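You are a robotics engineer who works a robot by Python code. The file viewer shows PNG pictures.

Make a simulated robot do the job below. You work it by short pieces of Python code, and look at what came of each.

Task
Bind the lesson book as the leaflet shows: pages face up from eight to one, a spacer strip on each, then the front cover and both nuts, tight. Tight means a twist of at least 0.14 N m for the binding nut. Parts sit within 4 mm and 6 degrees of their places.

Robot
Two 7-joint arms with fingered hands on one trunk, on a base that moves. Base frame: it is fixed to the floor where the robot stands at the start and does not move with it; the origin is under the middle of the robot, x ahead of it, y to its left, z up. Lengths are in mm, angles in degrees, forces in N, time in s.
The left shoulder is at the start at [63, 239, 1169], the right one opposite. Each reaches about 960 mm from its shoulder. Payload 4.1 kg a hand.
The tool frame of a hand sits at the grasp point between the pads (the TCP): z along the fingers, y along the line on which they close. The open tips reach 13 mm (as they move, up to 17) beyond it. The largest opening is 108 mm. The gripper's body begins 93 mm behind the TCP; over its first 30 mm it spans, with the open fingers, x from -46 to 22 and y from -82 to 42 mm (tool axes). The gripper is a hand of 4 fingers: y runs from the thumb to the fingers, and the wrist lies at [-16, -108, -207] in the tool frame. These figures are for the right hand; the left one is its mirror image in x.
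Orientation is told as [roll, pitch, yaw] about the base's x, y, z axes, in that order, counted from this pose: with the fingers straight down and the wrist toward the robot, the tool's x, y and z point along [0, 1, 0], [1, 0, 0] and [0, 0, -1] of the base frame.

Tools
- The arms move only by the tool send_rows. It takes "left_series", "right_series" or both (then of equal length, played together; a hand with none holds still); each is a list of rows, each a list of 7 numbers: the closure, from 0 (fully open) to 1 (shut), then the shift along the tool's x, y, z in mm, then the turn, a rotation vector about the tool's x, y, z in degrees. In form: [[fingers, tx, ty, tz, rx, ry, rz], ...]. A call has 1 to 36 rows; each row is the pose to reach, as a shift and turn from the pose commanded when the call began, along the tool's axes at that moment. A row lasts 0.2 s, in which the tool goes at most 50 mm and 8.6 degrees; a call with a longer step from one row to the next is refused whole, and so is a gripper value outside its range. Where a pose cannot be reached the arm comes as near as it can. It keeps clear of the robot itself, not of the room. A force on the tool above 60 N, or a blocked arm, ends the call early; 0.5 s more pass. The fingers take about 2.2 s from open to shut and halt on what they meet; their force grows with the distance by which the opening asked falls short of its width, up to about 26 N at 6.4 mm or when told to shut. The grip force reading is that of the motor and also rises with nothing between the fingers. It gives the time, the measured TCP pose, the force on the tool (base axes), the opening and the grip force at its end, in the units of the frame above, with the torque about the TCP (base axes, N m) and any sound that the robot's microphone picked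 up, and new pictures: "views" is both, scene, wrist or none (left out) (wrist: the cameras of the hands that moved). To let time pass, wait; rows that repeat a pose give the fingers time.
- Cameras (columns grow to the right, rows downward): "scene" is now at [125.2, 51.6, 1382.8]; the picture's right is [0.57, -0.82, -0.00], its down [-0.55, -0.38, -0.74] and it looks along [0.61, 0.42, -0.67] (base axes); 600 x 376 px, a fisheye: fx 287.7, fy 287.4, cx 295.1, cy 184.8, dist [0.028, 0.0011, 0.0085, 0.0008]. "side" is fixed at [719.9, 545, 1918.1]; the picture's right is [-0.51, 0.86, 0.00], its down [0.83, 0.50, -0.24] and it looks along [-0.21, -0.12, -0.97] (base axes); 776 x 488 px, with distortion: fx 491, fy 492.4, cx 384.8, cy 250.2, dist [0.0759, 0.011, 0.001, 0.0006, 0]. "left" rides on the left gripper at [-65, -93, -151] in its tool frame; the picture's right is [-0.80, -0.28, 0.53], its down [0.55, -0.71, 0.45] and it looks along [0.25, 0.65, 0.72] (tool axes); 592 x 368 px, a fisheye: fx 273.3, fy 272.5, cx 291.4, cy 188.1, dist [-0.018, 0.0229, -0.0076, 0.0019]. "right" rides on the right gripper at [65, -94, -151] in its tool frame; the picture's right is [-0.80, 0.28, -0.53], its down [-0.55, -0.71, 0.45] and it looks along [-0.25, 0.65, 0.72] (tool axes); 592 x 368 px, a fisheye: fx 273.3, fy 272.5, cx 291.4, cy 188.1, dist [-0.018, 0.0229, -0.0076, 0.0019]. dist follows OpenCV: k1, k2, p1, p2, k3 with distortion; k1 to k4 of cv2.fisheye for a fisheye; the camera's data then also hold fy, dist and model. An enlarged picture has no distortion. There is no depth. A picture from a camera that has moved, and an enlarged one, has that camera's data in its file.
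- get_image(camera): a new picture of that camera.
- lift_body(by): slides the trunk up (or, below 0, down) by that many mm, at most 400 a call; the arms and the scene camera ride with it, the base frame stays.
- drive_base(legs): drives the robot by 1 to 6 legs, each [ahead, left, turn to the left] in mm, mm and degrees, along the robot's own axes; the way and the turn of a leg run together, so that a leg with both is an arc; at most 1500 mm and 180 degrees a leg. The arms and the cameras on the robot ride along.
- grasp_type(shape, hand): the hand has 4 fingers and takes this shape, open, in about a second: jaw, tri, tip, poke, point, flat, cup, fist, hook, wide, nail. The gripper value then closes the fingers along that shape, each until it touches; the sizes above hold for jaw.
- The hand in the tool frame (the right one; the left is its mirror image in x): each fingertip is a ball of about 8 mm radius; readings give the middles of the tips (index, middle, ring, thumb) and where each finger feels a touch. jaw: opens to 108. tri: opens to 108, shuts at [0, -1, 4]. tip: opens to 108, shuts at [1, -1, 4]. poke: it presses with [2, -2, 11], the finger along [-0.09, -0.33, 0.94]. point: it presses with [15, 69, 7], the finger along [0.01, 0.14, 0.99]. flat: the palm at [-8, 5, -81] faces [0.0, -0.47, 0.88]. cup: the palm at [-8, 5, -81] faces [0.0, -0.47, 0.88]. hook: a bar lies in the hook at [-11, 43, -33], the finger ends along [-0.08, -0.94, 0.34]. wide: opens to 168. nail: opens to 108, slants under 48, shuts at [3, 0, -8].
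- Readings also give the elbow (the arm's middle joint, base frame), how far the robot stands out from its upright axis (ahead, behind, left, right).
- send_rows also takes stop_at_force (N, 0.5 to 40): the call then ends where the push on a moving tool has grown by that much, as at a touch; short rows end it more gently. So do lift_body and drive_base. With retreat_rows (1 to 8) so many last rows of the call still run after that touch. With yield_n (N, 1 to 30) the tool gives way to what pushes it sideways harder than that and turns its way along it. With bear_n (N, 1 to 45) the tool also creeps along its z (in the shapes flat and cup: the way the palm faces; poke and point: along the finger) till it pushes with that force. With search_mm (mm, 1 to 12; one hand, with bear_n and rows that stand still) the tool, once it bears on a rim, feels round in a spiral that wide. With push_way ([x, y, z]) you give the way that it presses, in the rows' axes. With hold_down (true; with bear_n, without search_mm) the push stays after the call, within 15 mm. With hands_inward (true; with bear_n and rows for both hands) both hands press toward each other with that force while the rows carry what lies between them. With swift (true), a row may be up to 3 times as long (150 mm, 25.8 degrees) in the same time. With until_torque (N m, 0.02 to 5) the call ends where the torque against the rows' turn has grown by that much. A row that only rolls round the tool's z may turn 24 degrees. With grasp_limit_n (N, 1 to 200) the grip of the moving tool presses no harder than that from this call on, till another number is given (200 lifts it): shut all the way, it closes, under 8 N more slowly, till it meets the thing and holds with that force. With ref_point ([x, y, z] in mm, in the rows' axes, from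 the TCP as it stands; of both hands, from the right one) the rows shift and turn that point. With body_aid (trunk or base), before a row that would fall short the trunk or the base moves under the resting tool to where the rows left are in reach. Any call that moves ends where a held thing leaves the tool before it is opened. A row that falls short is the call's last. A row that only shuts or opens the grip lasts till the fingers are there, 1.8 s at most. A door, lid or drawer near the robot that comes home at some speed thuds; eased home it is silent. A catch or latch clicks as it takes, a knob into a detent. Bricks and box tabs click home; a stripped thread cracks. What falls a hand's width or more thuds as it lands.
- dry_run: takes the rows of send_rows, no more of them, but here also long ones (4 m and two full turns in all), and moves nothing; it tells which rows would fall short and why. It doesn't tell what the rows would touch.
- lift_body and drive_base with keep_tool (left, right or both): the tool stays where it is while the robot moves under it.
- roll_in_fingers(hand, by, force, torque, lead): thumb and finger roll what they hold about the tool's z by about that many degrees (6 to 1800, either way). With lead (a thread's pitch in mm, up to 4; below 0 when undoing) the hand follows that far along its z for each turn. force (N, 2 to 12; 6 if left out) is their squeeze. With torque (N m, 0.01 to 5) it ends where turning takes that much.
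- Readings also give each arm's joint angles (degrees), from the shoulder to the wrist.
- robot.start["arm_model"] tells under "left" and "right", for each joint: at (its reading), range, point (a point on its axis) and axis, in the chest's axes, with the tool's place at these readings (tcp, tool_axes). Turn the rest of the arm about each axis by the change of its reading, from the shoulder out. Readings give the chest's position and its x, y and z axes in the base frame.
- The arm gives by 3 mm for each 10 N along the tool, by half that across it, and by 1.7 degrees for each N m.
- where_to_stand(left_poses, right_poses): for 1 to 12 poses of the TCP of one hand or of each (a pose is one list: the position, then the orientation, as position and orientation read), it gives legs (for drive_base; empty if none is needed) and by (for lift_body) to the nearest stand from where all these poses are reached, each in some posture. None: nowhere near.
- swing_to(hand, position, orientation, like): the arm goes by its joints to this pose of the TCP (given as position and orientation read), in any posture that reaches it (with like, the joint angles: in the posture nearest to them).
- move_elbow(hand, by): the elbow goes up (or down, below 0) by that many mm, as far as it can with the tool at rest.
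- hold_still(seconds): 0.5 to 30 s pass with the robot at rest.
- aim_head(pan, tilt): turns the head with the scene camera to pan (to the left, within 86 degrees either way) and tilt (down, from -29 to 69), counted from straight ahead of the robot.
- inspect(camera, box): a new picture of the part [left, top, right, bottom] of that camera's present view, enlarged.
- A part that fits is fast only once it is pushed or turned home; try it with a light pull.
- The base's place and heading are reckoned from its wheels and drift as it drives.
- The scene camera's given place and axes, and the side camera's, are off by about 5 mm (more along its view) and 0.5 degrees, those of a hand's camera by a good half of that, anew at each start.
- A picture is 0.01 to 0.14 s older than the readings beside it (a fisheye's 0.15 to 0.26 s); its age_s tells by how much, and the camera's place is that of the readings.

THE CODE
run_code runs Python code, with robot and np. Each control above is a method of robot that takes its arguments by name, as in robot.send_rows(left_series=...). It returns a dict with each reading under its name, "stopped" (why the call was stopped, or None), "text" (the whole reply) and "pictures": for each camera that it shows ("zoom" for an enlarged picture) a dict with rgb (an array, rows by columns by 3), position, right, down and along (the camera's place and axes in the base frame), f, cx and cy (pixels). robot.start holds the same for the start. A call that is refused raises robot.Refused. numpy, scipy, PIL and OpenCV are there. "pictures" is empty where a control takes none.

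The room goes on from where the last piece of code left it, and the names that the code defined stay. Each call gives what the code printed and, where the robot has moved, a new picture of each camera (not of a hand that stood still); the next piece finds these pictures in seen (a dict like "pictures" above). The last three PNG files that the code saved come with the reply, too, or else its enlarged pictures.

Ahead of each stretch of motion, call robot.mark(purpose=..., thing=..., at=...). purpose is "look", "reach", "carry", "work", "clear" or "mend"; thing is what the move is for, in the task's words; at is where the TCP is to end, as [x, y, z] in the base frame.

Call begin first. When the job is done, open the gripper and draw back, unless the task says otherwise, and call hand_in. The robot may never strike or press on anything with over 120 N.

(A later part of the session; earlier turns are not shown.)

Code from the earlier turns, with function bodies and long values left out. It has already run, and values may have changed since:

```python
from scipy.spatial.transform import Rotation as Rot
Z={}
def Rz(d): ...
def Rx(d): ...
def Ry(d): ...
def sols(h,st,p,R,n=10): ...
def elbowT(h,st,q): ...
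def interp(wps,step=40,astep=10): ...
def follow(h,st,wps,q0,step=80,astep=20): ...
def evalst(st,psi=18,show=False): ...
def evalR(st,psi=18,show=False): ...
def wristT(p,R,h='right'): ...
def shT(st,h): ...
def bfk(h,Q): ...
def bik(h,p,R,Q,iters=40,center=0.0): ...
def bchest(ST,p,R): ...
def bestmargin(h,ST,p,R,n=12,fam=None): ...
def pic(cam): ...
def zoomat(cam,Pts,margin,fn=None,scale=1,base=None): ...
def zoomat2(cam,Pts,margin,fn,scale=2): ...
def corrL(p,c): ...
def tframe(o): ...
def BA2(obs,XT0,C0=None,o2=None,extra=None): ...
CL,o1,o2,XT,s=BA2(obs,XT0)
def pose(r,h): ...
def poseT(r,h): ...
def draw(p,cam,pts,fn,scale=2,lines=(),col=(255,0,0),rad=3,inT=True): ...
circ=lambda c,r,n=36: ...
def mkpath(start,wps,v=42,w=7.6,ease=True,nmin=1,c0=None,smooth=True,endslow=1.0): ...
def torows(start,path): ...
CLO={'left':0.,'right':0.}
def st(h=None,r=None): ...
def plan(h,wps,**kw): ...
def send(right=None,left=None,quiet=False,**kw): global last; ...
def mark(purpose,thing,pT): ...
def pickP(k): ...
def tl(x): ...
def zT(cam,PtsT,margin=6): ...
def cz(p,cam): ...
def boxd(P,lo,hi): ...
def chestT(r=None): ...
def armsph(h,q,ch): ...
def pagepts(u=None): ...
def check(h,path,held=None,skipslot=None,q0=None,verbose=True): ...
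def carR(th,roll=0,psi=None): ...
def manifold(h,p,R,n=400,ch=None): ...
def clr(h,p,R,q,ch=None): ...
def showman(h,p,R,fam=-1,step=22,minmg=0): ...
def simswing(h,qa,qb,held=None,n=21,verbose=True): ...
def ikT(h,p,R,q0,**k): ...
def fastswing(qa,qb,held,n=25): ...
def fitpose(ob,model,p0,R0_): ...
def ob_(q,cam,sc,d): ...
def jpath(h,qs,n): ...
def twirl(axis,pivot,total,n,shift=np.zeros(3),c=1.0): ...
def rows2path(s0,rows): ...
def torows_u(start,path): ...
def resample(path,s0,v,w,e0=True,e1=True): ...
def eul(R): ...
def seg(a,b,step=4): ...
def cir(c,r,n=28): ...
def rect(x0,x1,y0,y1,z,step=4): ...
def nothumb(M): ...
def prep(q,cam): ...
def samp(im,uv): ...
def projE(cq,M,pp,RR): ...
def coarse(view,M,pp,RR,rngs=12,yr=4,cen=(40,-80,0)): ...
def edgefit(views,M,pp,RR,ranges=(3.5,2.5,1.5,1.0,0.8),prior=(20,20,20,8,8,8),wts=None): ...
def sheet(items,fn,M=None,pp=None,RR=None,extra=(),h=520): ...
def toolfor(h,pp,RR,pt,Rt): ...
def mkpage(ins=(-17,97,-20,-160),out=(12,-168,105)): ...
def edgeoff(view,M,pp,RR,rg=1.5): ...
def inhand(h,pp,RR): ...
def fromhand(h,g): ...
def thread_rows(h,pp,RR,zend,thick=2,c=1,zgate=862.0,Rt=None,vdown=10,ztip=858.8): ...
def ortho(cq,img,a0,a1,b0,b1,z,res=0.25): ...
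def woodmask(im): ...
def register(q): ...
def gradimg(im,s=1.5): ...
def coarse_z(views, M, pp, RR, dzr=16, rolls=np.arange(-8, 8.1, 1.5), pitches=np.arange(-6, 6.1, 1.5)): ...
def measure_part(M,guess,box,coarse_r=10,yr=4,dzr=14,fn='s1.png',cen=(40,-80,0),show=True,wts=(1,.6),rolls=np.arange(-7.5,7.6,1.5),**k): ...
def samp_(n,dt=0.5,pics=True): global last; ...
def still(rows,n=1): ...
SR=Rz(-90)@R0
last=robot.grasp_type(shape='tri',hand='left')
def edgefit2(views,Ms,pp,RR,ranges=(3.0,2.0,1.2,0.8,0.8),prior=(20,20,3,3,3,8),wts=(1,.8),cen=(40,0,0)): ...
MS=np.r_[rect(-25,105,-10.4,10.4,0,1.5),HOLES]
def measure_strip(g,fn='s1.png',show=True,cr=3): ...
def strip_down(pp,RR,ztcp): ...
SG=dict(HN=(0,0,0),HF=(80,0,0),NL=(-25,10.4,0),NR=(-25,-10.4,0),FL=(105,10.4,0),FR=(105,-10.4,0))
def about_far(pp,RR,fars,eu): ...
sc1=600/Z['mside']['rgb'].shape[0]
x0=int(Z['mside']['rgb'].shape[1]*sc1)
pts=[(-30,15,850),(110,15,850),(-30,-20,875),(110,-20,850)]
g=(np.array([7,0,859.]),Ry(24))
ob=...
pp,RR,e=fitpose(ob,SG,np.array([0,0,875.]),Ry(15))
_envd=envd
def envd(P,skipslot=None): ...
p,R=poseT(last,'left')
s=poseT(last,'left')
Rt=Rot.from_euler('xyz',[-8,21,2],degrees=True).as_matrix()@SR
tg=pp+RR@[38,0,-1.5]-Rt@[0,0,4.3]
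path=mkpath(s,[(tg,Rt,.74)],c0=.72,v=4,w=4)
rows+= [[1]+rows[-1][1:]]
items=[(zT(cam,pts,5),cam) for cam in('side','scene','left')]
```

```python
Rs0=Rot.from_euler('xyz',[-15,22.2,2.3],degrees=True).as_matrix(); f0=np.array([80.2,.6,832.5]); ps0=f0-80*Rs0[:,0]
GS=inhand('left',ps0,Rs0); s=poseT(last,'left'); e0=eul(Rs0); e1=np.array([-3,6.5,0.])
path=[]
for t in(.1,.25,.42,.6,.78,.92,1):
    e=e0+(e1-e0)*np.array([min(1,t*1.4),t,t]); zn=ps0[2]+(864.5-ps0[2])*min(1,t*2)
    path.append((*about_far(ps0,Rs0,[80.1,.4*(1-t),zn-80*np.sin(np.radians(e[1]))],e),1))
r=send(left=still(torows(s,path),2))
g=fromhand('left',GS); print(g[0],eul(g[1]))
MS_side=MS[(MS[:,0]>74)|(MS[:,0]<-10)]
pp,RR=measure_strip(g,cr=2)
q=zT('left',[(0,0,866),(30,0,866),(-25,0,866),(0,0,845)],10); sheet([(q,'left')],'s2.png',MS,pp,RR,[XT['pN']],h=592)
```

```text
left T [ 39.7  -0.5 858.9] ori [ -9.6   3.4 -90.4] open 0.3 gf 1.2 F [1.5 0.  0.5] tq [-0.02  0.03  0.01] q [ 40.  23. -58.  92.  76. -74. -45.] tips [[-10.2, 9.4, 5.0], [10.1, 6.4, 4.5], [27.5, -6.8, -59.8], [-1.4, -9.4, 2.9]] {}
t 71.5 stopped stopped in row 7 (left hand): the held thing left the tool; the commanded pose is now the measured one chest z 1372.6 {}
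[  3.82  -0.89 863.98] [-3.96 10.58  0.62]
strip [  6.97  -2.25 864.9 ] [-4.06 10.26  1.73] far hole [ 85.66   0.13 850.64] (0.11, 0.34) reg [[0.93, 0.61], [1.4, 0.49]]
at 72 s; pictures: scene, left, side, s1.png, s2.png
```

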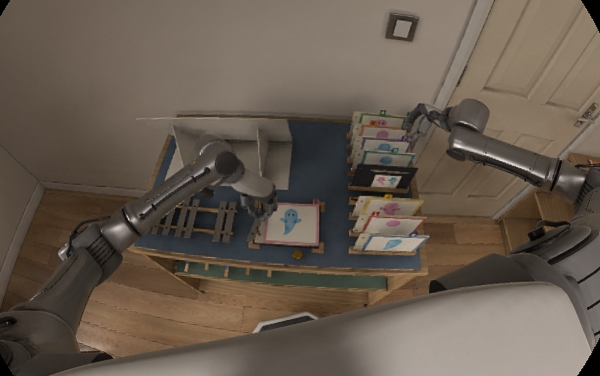

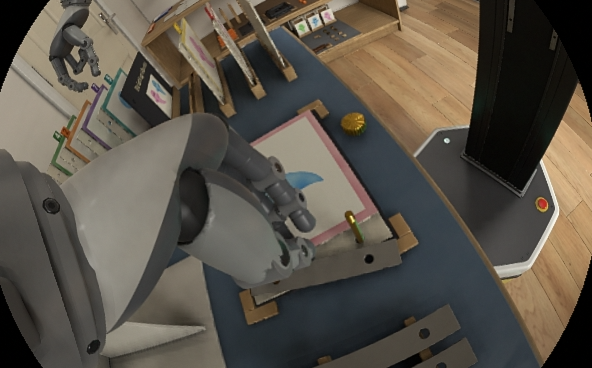

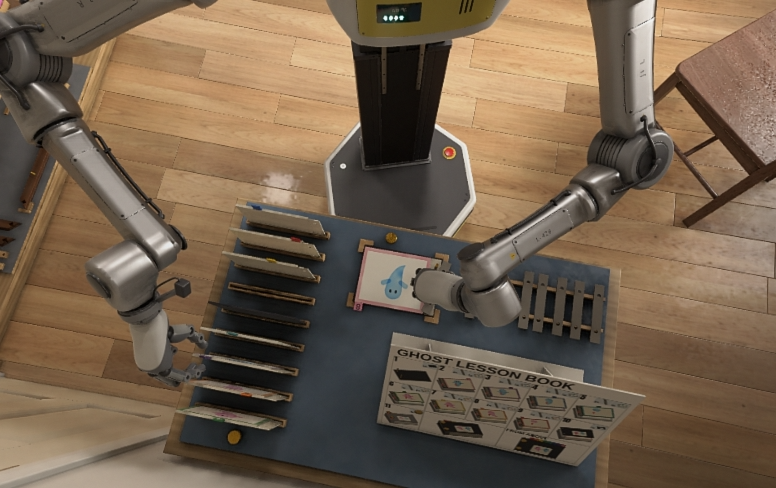

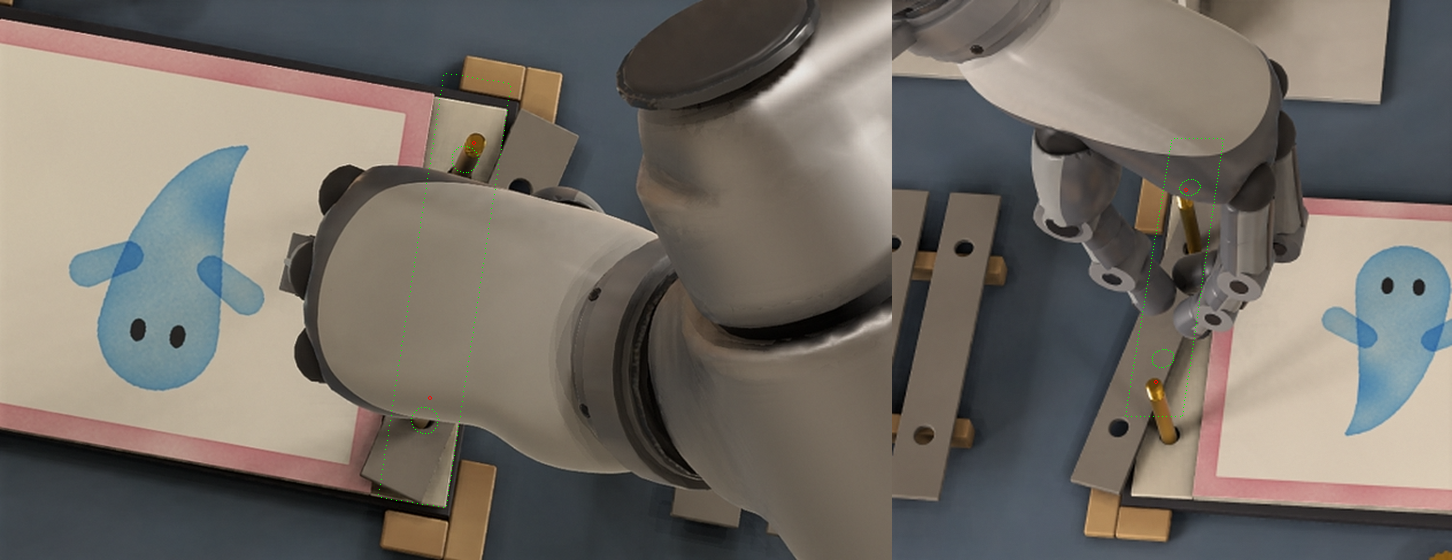

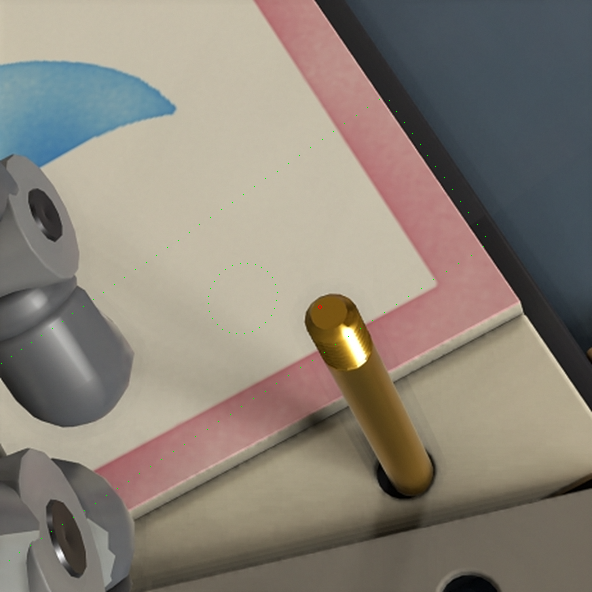

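```python
last=robot.hold_still(seconds=0.5)
pts=[(-30,45,805),(110,25,805),(-30,-20,815),(110,-25,815)]
for i,cam in enumerate(['side','scene','left']):
    q=zT(cam,pts,3); Z['m'+cam]=q; draw(q,cam,[],f's{i+1}.png',1.5)
```

```text
at 72 s; pictures: scene, side, s1.png, s2.png, s3.png
```

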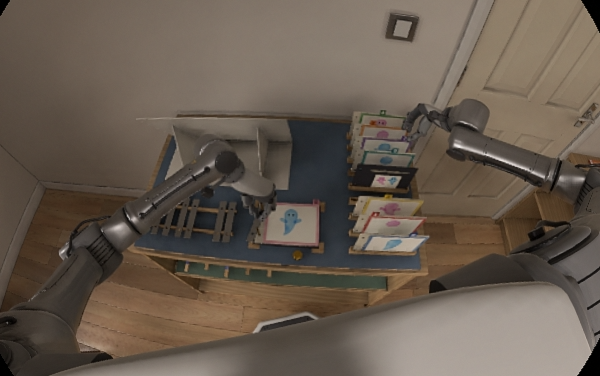

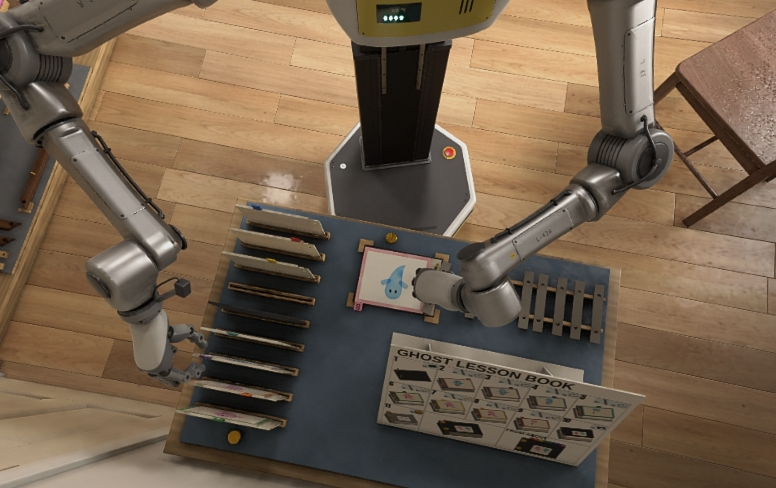

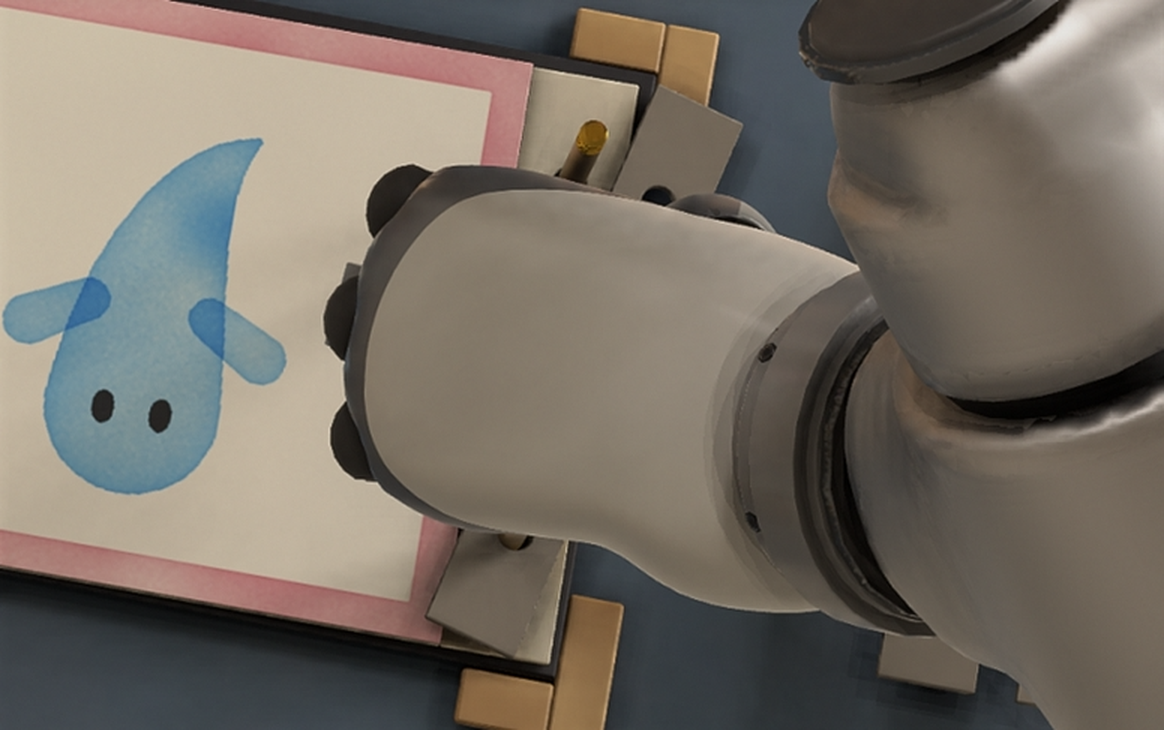

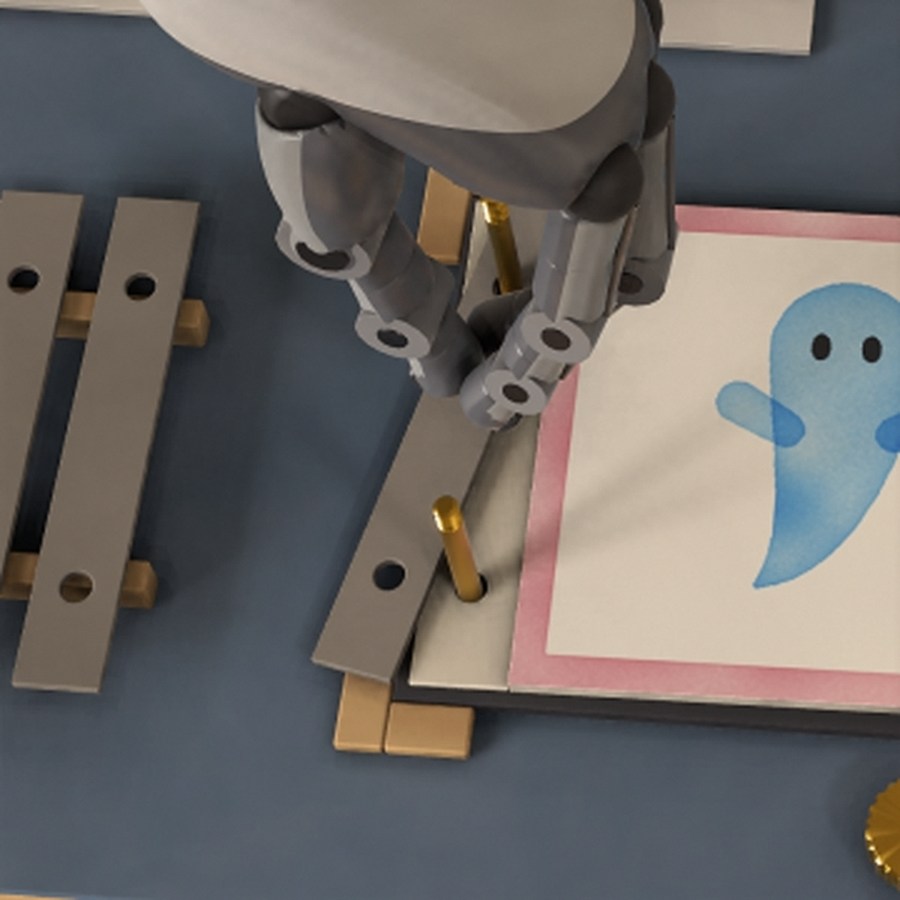

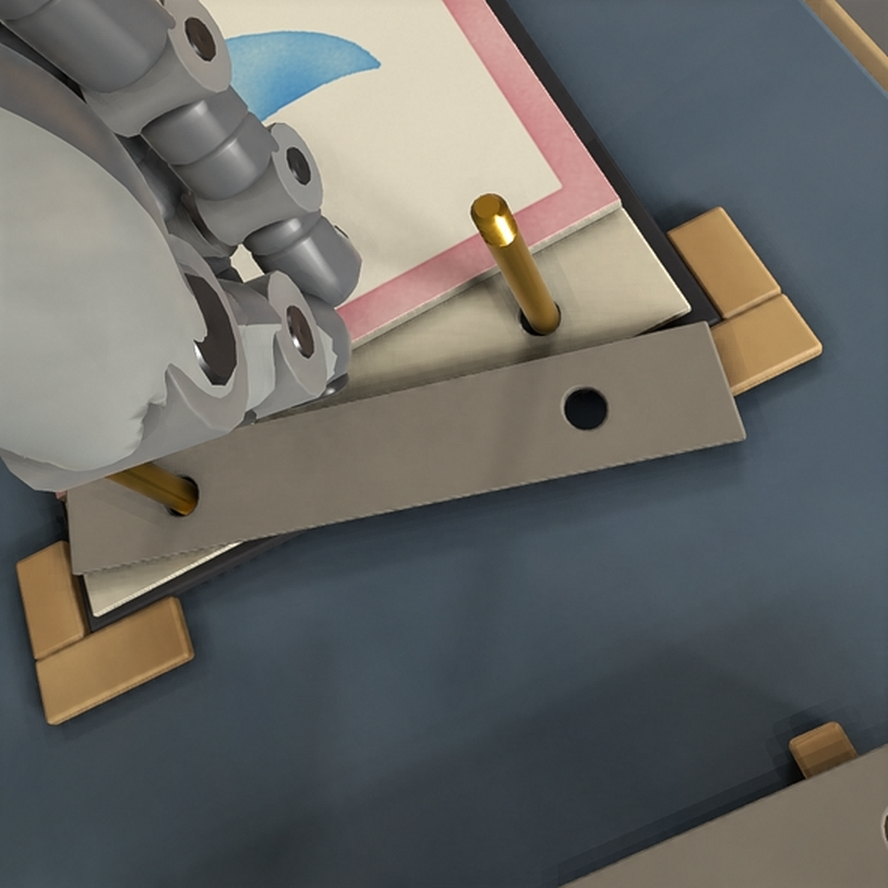

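```python
ob=ob_(Z['mside'],'side',1.5,dict(NL=(742,125),NR=(662,86),FR=(427,617),FL=(511,657)))+ob_(Z['mscene'],'scene',1.5,dict(HN=(389,575),NL=(313,657),NR=(389,678)))+ob_(Z['mleft'],'left',1.5,dict(HN=(586,409),NR=(707,322),NL=(745,438),FL=(77,572),HF=(181,497)))
pp,RR,e=fitpose(ob,SG,np.array([2,20,810.]),Rz(-15)); print(pp,eul(RR),pp+80*RR[:,0],np.abs(e).max())
for x in(0,15,25,35,45): print(x,pp+RR@[x,10.4,0],pp+RR@[x,-10.4,0])
```

```text
[  1.85  20.51 810.59] [-12.05  -2.45 -13.55] [ 79.55   1.78 814.02] 0.9049207702254225
0 [  4.32  30.38 808.42] [ -0.62  10.64 812.76]
15 [ 18.89  26.87 809.06] [ 13.95   7.13 813.4 ]
25 [ 28.61  24.52 809.49] [ 23.66   4.79 813.83]
35 [ 38.32  22.18 809.92] [ 33.37   2.45 814.26]
45 [ 48.03  19.84 810.35] [ 43.08   0.11 814.69]
at 72 s; pictures: none, as the robot has not moved
```

```python
s=poseT(last,'left')
Rt=Rot.from_euler('xyz',[-13,-2.5,-13.5],degrees=True).as_matrix()@SR
tg=pp+RR@[30,0,5.3]; print(tg)
path=mkpath(s,[(tg+[2,0,26],Rt,.765),(tg+[0,0,10],Rt,.765)],c0=.85,v=12,w=6)
print(clr('left',tg,Rt,check('left',path,verbose=False)))
mark('mend','spacer strip',tg)
r=send(left=still(torows(s,path),1))
s=poseT(last,'left'); r=send(left=torows(s,[(tg+[0,0,z],Rt,.765) for z in(6,3,1,0)]),stop_at_force=2.5)
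p,R=poseT(last,'left'); tips=[tl(t) for t in last['left_fingertips']]; print(tips)
items=[(zT(cam,pts,3),cam) for cam in('scene','left')]
sheet(items,'s1.png',MS,pp,RR,tips,h=592)
```

```text
[ 31.03  14.62 817.05]
({'rack': (2, 2), 'leaf': (91, 23), 'table': (-5, 0), 'wall': 366}, array([-226.,  294., 1104.]))
left T [ 31.6  13.6 826.5] ori [   2.3  -13.  -103.9] open 23.5 gf 0.0 F [-0.3 -0.6  0.2] tq [ 0.   -0.02  0.02] q [ 34.  25. -52.  86.  90. -72. -80.] tips [[-8.7, 20.0, 4.4], [10.0, 20.0, 4.3], [26.6, -6.9, -60.5], [0.8, -21.4, 3.7]] {}
t 74.0 stopped None chest z 1373.1 {}
left T [ 30.   13.  821.1] ori [   2.3  -12.9 -103.9] open 24.3 gf 0.1 F [-0.1  0.4  0.1] tq [0.01 0.02 0.03] q [ 34.  24. -52.  85.  90. -72. -81.] tips [[-8.7, 20.0, 4.4], [10.0, 20.0, 4.3], [26.6, -6.9, -60.5], [0.8, -21.4, 3.7]] {'left_touch': [None, None, None, [-3.4, -24.2, 12.8]]}
t 75.3 stopped stopped in row 4 (left hand): the force on the tool changed by as much as was asked; the commanded pose now lies on the row's line, as far along as the tool got chest z 1373.1 {}
[array([ 16.75,  -4.88, 820.94]), array([ 34.93,  -9.19, 821.77]), array([ 58.33,  27.07, 879.53]), array([ 35.71,  32.24, 812.75])]
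at 75 s; pictures: scene, left, side, s1.png
```

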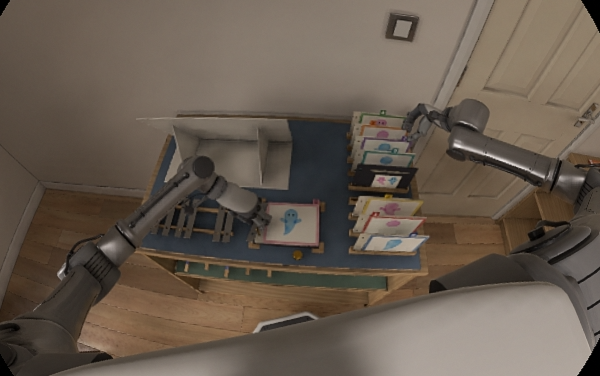

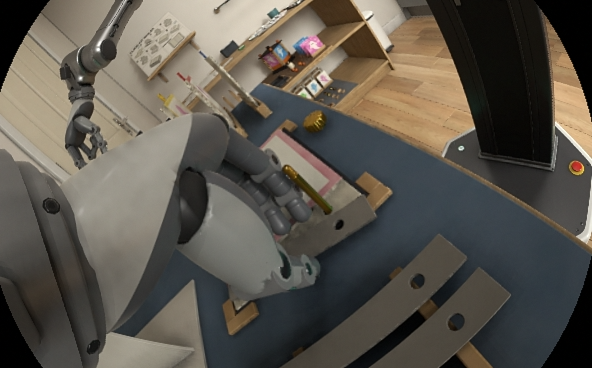

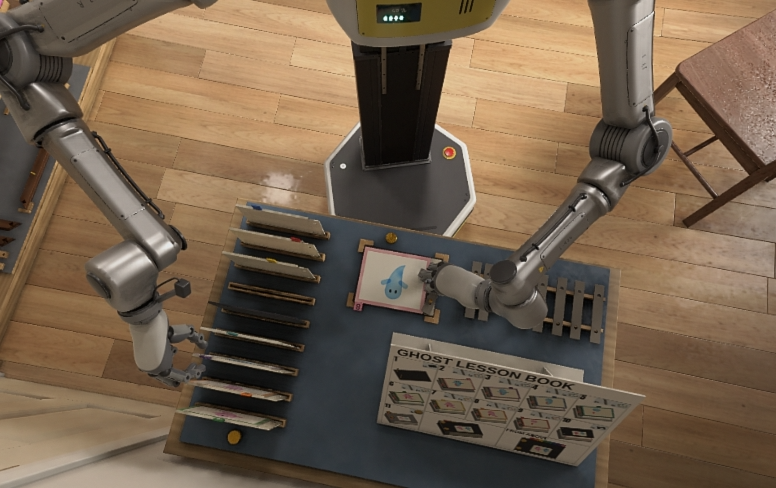

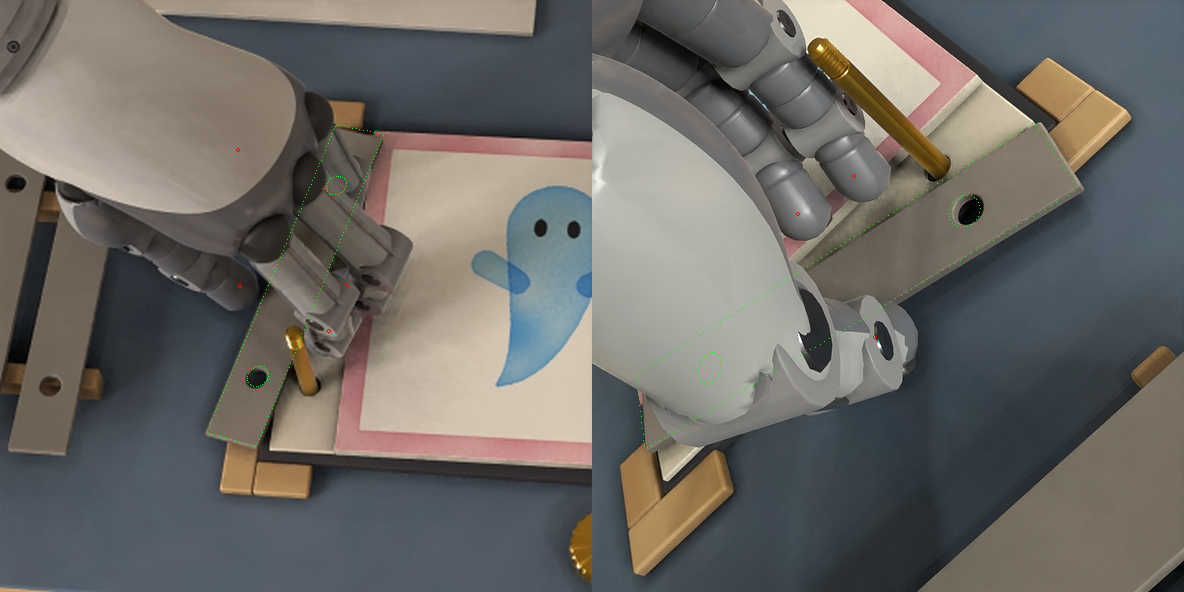

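```python
s=poseT(last,'left'); p,R=s
Rt=Rot.from_euler('xyz',[-10,-2.5,-13.5],degrees=True).as_matrix()@SR
tg=pp+RR@[32,0,0]
mark('mend','spacer strip',tg)
r=send(left=torows(s,mkpath(s,[(tg+[3,4,30],Rt,.72)],c0=.765,v=12)),quiet=True)
last=robot.grasp_type(shape='nail',hand='left'); CLO['left']=0
r=send(left=[[.71,0,0,0,0,0,0]]*2)
p,R=poseT(last,'left'); tips=[tl(t) for t in last['left_fingertips']]; print(tips)
q1=zT('scene',[tips[0],tips[3],tl([0,0,-40]),(0,20,808),(80,0,810)],8); q2=zT('left',[tips[0],tips[3],(0,20,808),(80,0,810)],25)
sheet([(q1,'scene'),(q2,'left')],'s1.png',MS,pp,RR,tips+[p],h=700)
```

```text
left T [ 34.3  18.  842.3] ori [   2.5  -10.  -104. ] open 30.4 gf 0.0 F [0.  0.  0.3] tq [0.   0.01 0.02] q [ 35.  26. -52.  89.  88. -72. -76.] tips [[-1.4, 22.5, -6.7], [9.0, -3.9, -50.9], [26.6, -6.9, -60.5], [0.6, -23.4, -9.0]] {}
t 79.2 stopped None chest z 1373.1 {}
[array([ 27.54,  -2.  , 852.74]), array([ 43.92,  28.69, 892.09]), array([ 61.73,  29.14, 901.77]), array([ 40.43,  41.79, 847.12])]
at 79 s; pictures: scene, left, side, s1.png
```

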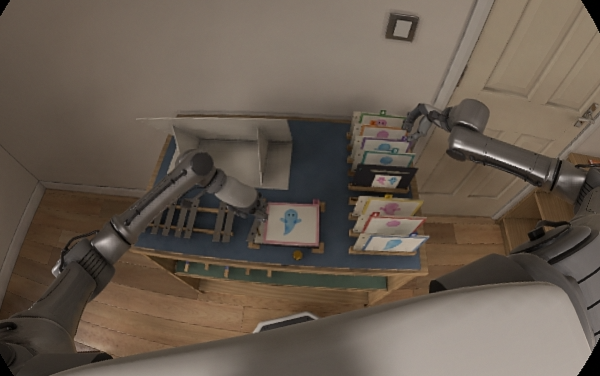

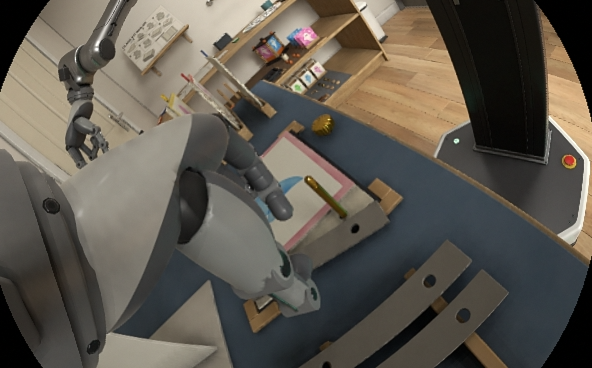

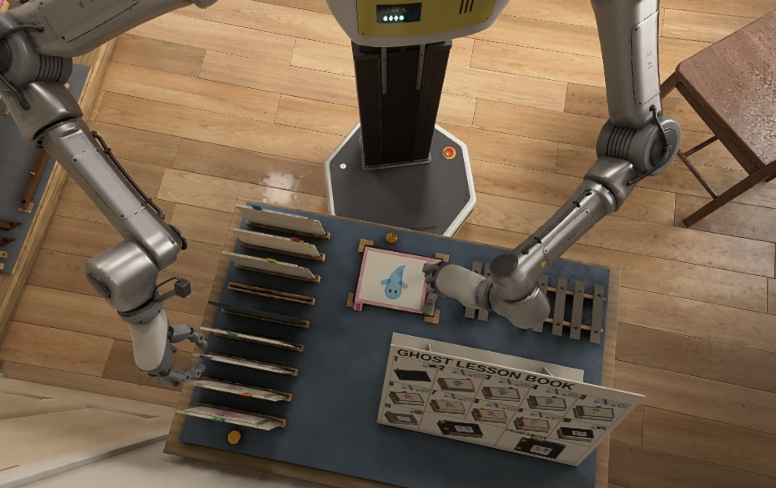

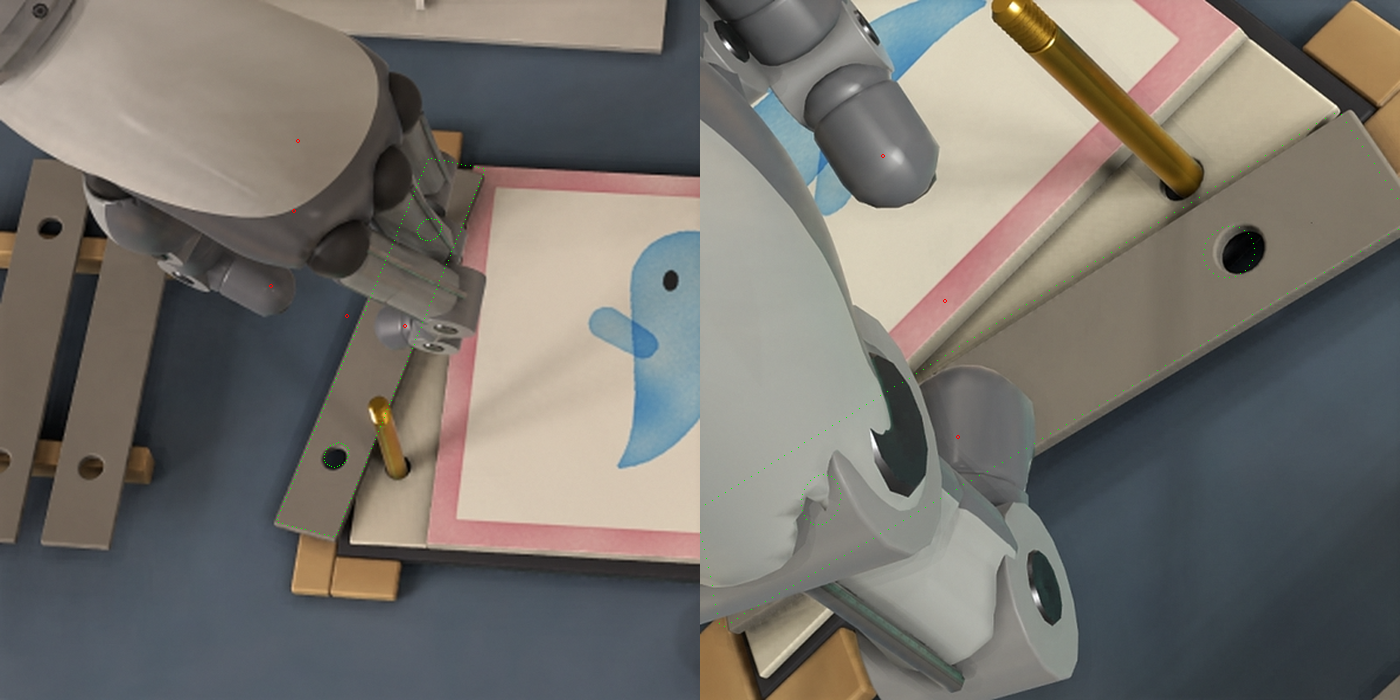

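```python
s=poseT(last,'left')
Rt=Rot.from_euler('xyz',[-12,-2.5,-13.5],degrees=True).as_matrix()@SR
tg=pp+RR@[33,0,-3]+[0,.3,0]; print(tg)
path=[(tg+[0,0,z],Rt,.71) for z in(26,18,12,8,5,3,1,-1)]
r=send(left=torows(s,path),stop_at_force=2.5)
p,R=poseT(last,'left'); tips=[tl(t) for t in last['left_fingertips']]; print(tips,[tl(t) for t in last.get('left_touch',[]) if t])
q1=zT('scene',[tips[0],tips[3],tl([0,0,-40]),(0,20,808),(80,0,810)],8); q2=zT('left',[tips[0],tips[3],(0,20,808),(80,0,810)],25)
sheet([(q1,'scene'),(q2,'left')],'s1.png',MS,pp,RR,tips+[p],h=700)
```

```text
[ 33.88  12.45 809.07]
left T [ 35.1  13.5 807.4] ori [   2.9  -11.7 -104. ] open 30.6 gf 0.0 F [-0.1  0.1  0.2] tq [0.02 0.02 0.02] q [ 34.  23. -52.  82.  89. -71. -82.] tips [[-2.3, 24.1, -7.3], [9.0, -3.9, -50.9], [26.6, -6.9, -60.5], [0.1, -24.0, -9.4]] {}
t 81.6 stopped None chest z 1373.1 {}
[array([ 27.18,  -7.32, 819.31]), array([ 44.8 ,  25.76, 856.83]), array([ 62.61,  26.54, 866.49]), array([ 40.92,  38.26, 811.73])] []
at 82 s; pictures: scene, left, side, s1.png
```

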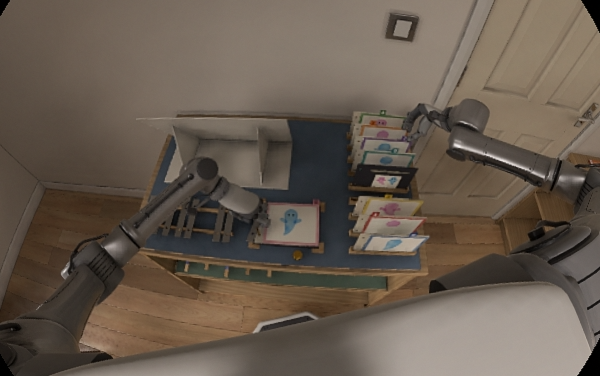

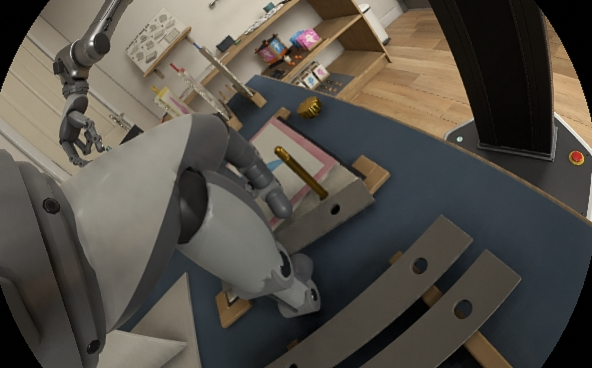

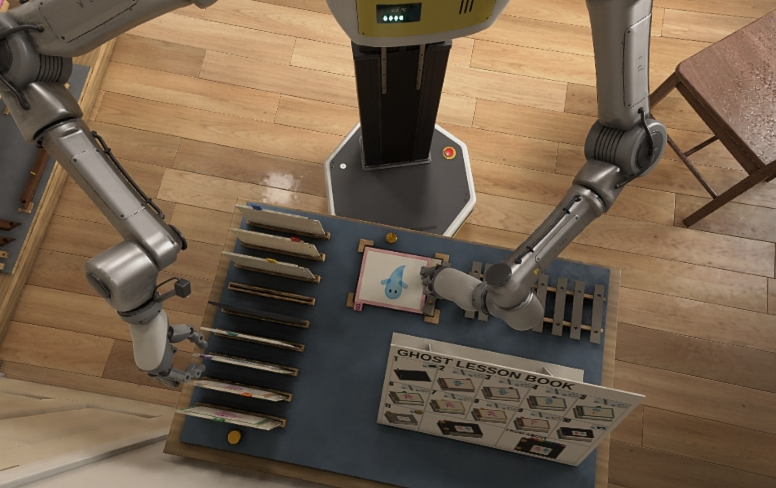

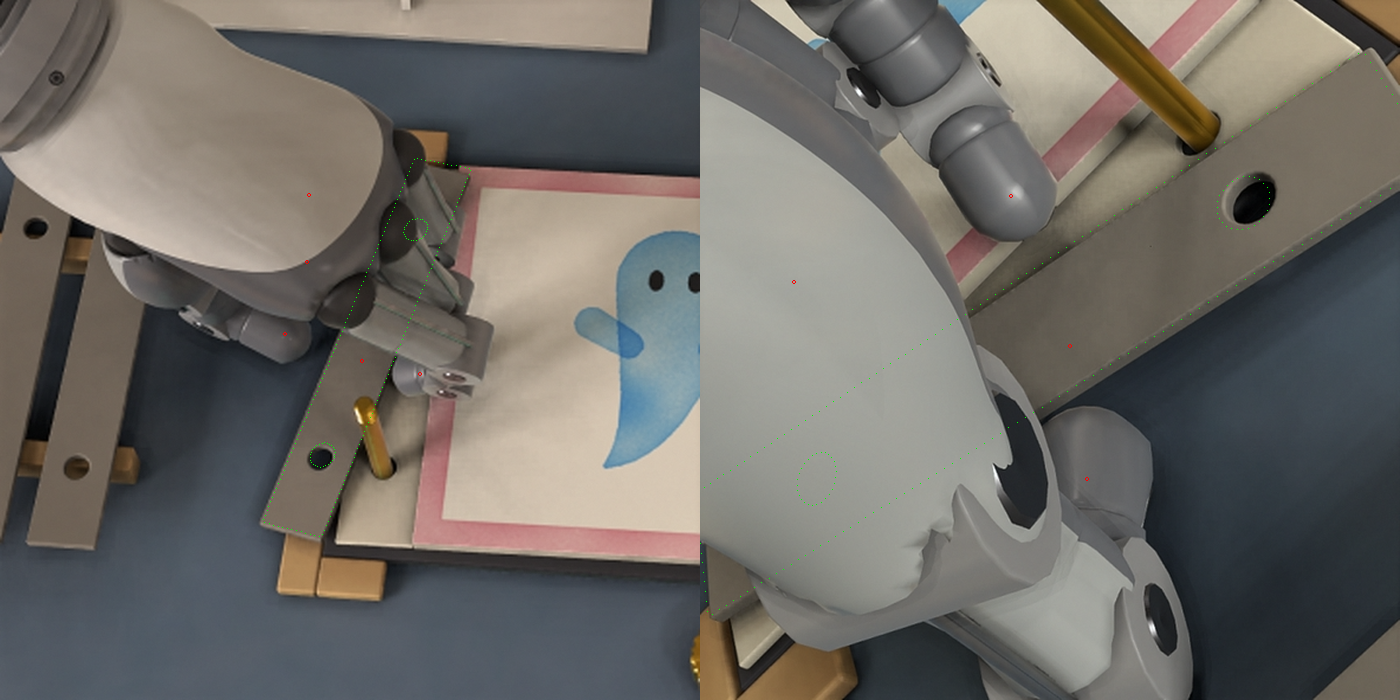

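```python
r=send(left=[[.71,0,1.5,0,0,0,0]]*3,bear_n=3)
p,R=poseT(last,'left'); print([tl(t) for t in last.get('left_touch',[]) if t])
r=send(left=[[1,0,0,0,0,0,0]]*2,bear_n=3,grasp_limit_n=6)
p,R=poseT(last,'left'); tips=[tl(t) for t in last['left_fingertips']]; print(tips,[tl(t) for t in last.get('left_touch',[]) if t])
q1=zT('scene',[tips[0],tips[3],tl([0,0,-40]),(0,20,808),(80,0,810)],8); q2=zT('left',[tips[0],tips[3],(0,20,808),(80,0,810)],25)
sheet([(q1,'scene'),(q2,'left')],'s1.png',MS,pp,RR,tips+[p],h=700)
```

```text
left T [ 35.1  12.2 806.9] ori [   2.9  -11.5 -104. ] open 31.4 gf 0.1 F [0.4 1.  4.1] tq [ 0.16 -0.02 -0.01] q [ 34.  23. -53.  82.  88. -70. -82.] tips [[-2.3, 24.1, -7.3], [9.0, -3.9, -50.9], [26.6, -6.9, -60.5], [0.1, -24.0, -9.4]] {'left_touch': [None, None, None, [-4.5, -28.1, -1.1]]}
t 82.6 stopped None chest z 1372.8 {}
[array([ 37.37,  40.15, 802.15])]
left T [ 35.4  11.9 805.8] ori [   3.   -11.7 -104. ] open 16.7 gf 5.4 F [-1.  -0.8  3.1] tq [-0.05 -0.    0.  ] q [ 34.  23. -53.  82.  88. -70. -82.] tips [[-2.1, 15.2, -8.5], [8.7, -4.5, -58.2], [27.4, -6.6, -66.4], [-0.6, -15.8, -8.7]] {'left_touch': [[-2.3, 11.3, -3.9], None, None, [-0.9, -9.6, -5.3]]}
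t 84.4 stopped None chest z 1372.7 {}
[array([ 29.76,  -0.24, 817.09]), array([ 44.84,  26.37, 862.25]), array([ 63.49,  25.75, 870.8 ]), array([ 38.57,  28.9 , 811.07])] [array([ 30.49,   2.55, 811.79]), array([ 36.81,  22.37, 808.99])]
at 84 s; pictures: scene, left, side, s1.png
```

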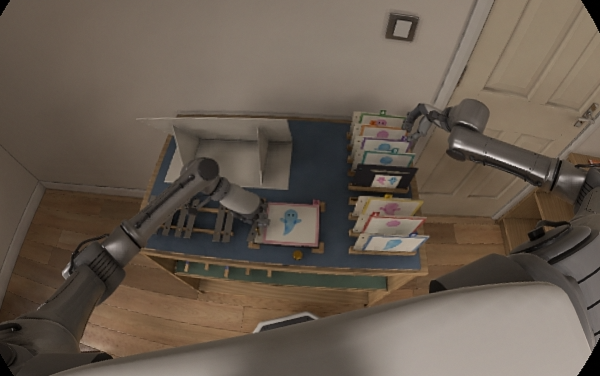

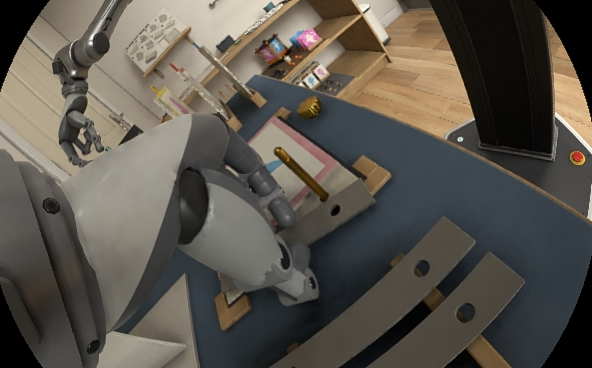

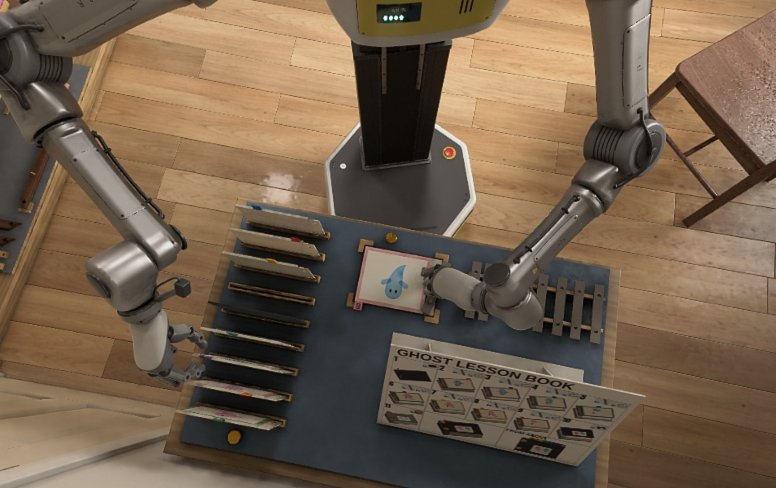

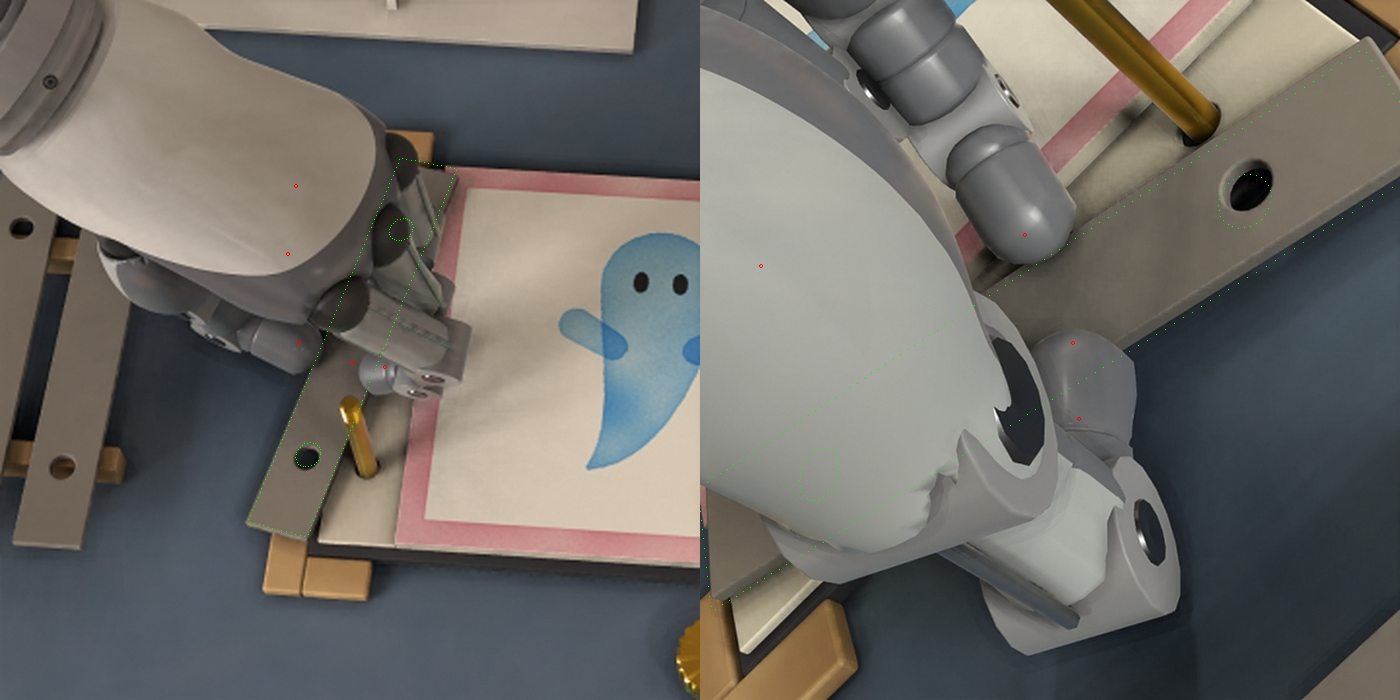

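```python
GS=inhand('left',pp,RR); s=poseT(last,'left'); e0=eul(RR); f0=pp+80*RR[:,0]
path=[(*about_far(pp,RR,f0+[.2*t,-.7*t,z],e0+np.array([7,2.4,0])*t),1) for t,z in((.15,4),(.5,9),(1,15),(1,18))]
r=send(left=still(torows(s,path),1))
g=fromhand('left',GS); print(g[0],eul(g[1]))
pts=[(-30,45,825),(110,25,825),(-30,-20,835),(110,-25,835)]
items=[(zT(cam,pts,3),cam) for cam in('side','scene','left')]
for q,cam in items: Z['m'+cam]=q
sheet(items[:2],'s1.png',MS,*g,[],h=600); sheet(items[2:],'s2.png',MS,*g,[],h=592)
```

```text
left T [ 35.4  13.7 825.6] ori [   0.3   -5.1 -103.6] open 13.6 gf 3.4 F [-0.5 -0.7  0.2] tq [ 0.02 -0.01 -0.02] q [ 36.  24. -56.  88.  82. -72. -72.] tips [[-2.6, 14.8, -7.2], [8.7, -4.5, -58.2], [27.2, -5.5, -67.0], [-0.3, -14.7, -9.0]] {'left_touch': [[3.6, 10.9, 0.1], None, None, [0.5, -10.1, -3.8]]}
t 85.8 stopped None chest z 1373.2 {}
[  1.95  21.62 832.  ] [ -5.44   0.2  -13.68]
at 86 s; pictures: scene, left, side, s1.png, s2.png
```

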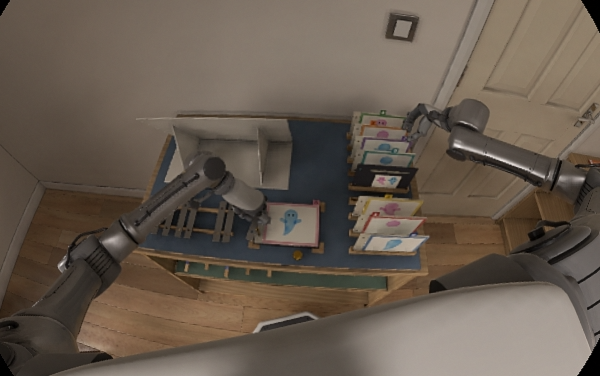

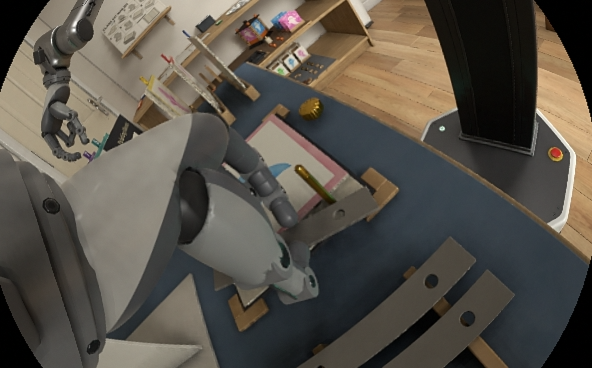

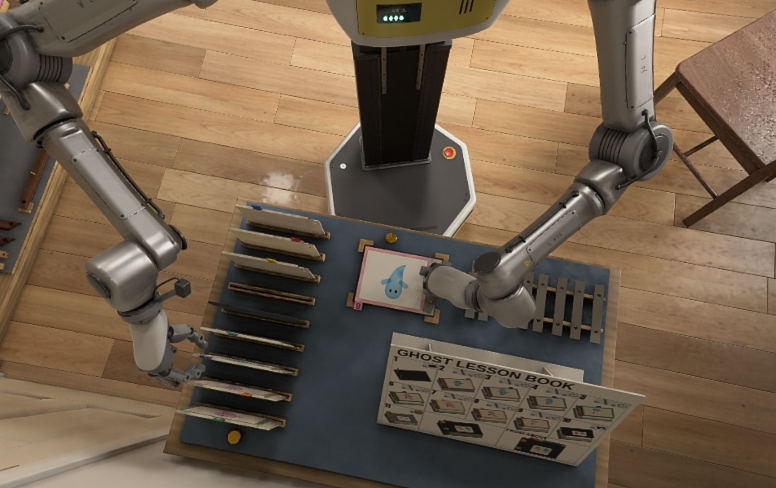

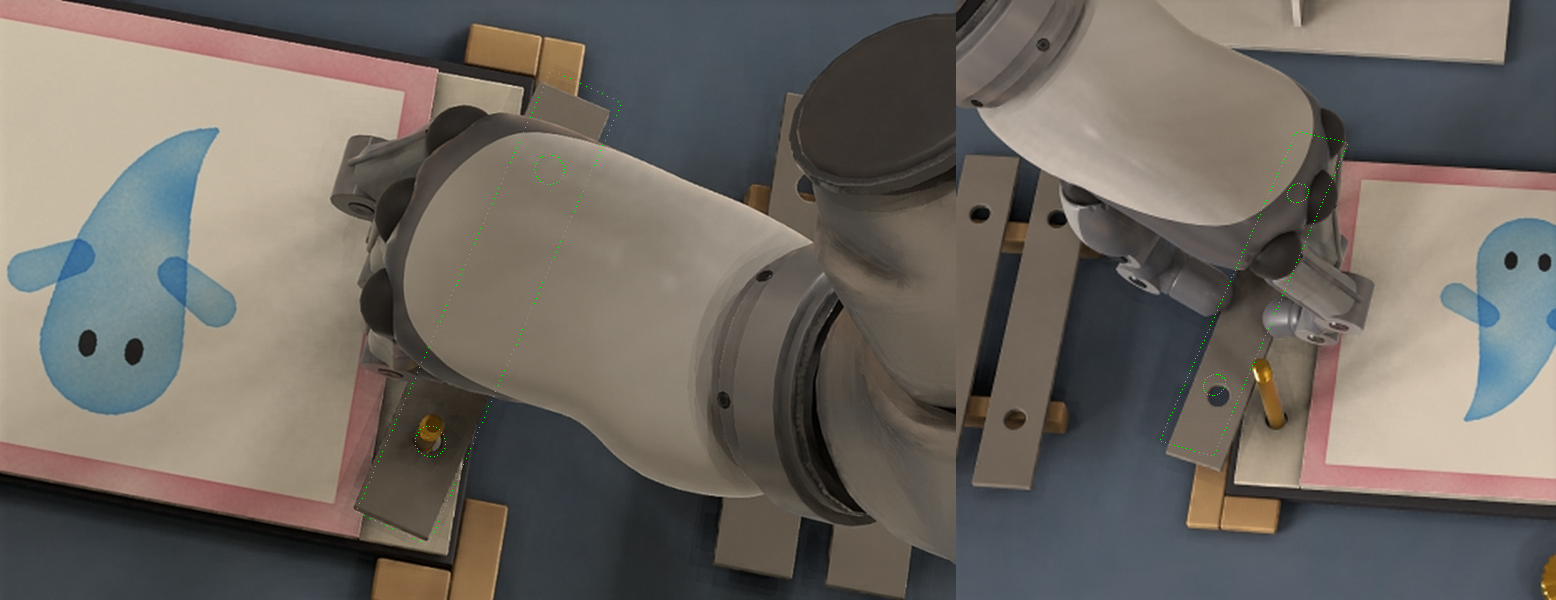

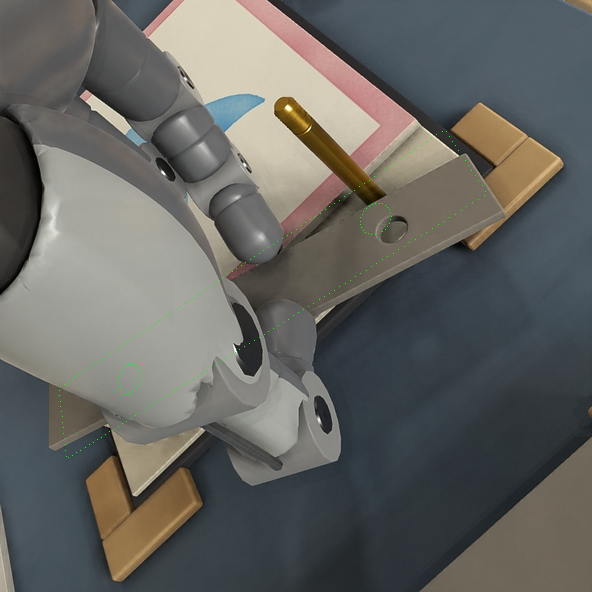

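```python
ob=ob_(Z['mside'],'side',sc1,dict(NL=(609,111),NR=(543,84),FR=(355,508),FL=(427,540)))+ob_(Z['mscene'],'scene',1,dict(HN=(1218-x0,396),NL=(1167-x0,449),NR=(1220-x0,468)))+ob_(Z['mleft'],'left',1,dict(HN=(391,231),NR=(466,154),NL=(503,215),FL=(50,446)))
pp,RR,e=fitpose(ob,SG,g[0],g[1]); print(pp,eul(RR),pp+80*RR[:,0],np.abs(e).max())
p,R=poseT(last,'left'); print('in tool',R.T@(pp+RR@[33,0,-1.5]-p),np.degrees(Rot.from_matrix(RR@SR@R.T).as_rotvec()))
```

```text
[  2.06  20.87 823.08] [  1.87  -7.34 -13.88] [ 79.08   1.83 833.3 ] 1.0432173528072723
in tool [-1.18  1.04 -0.13] [ 5.09 -8.48  0.18]
at 86 s; pictures: none, as the robot has not moved
```

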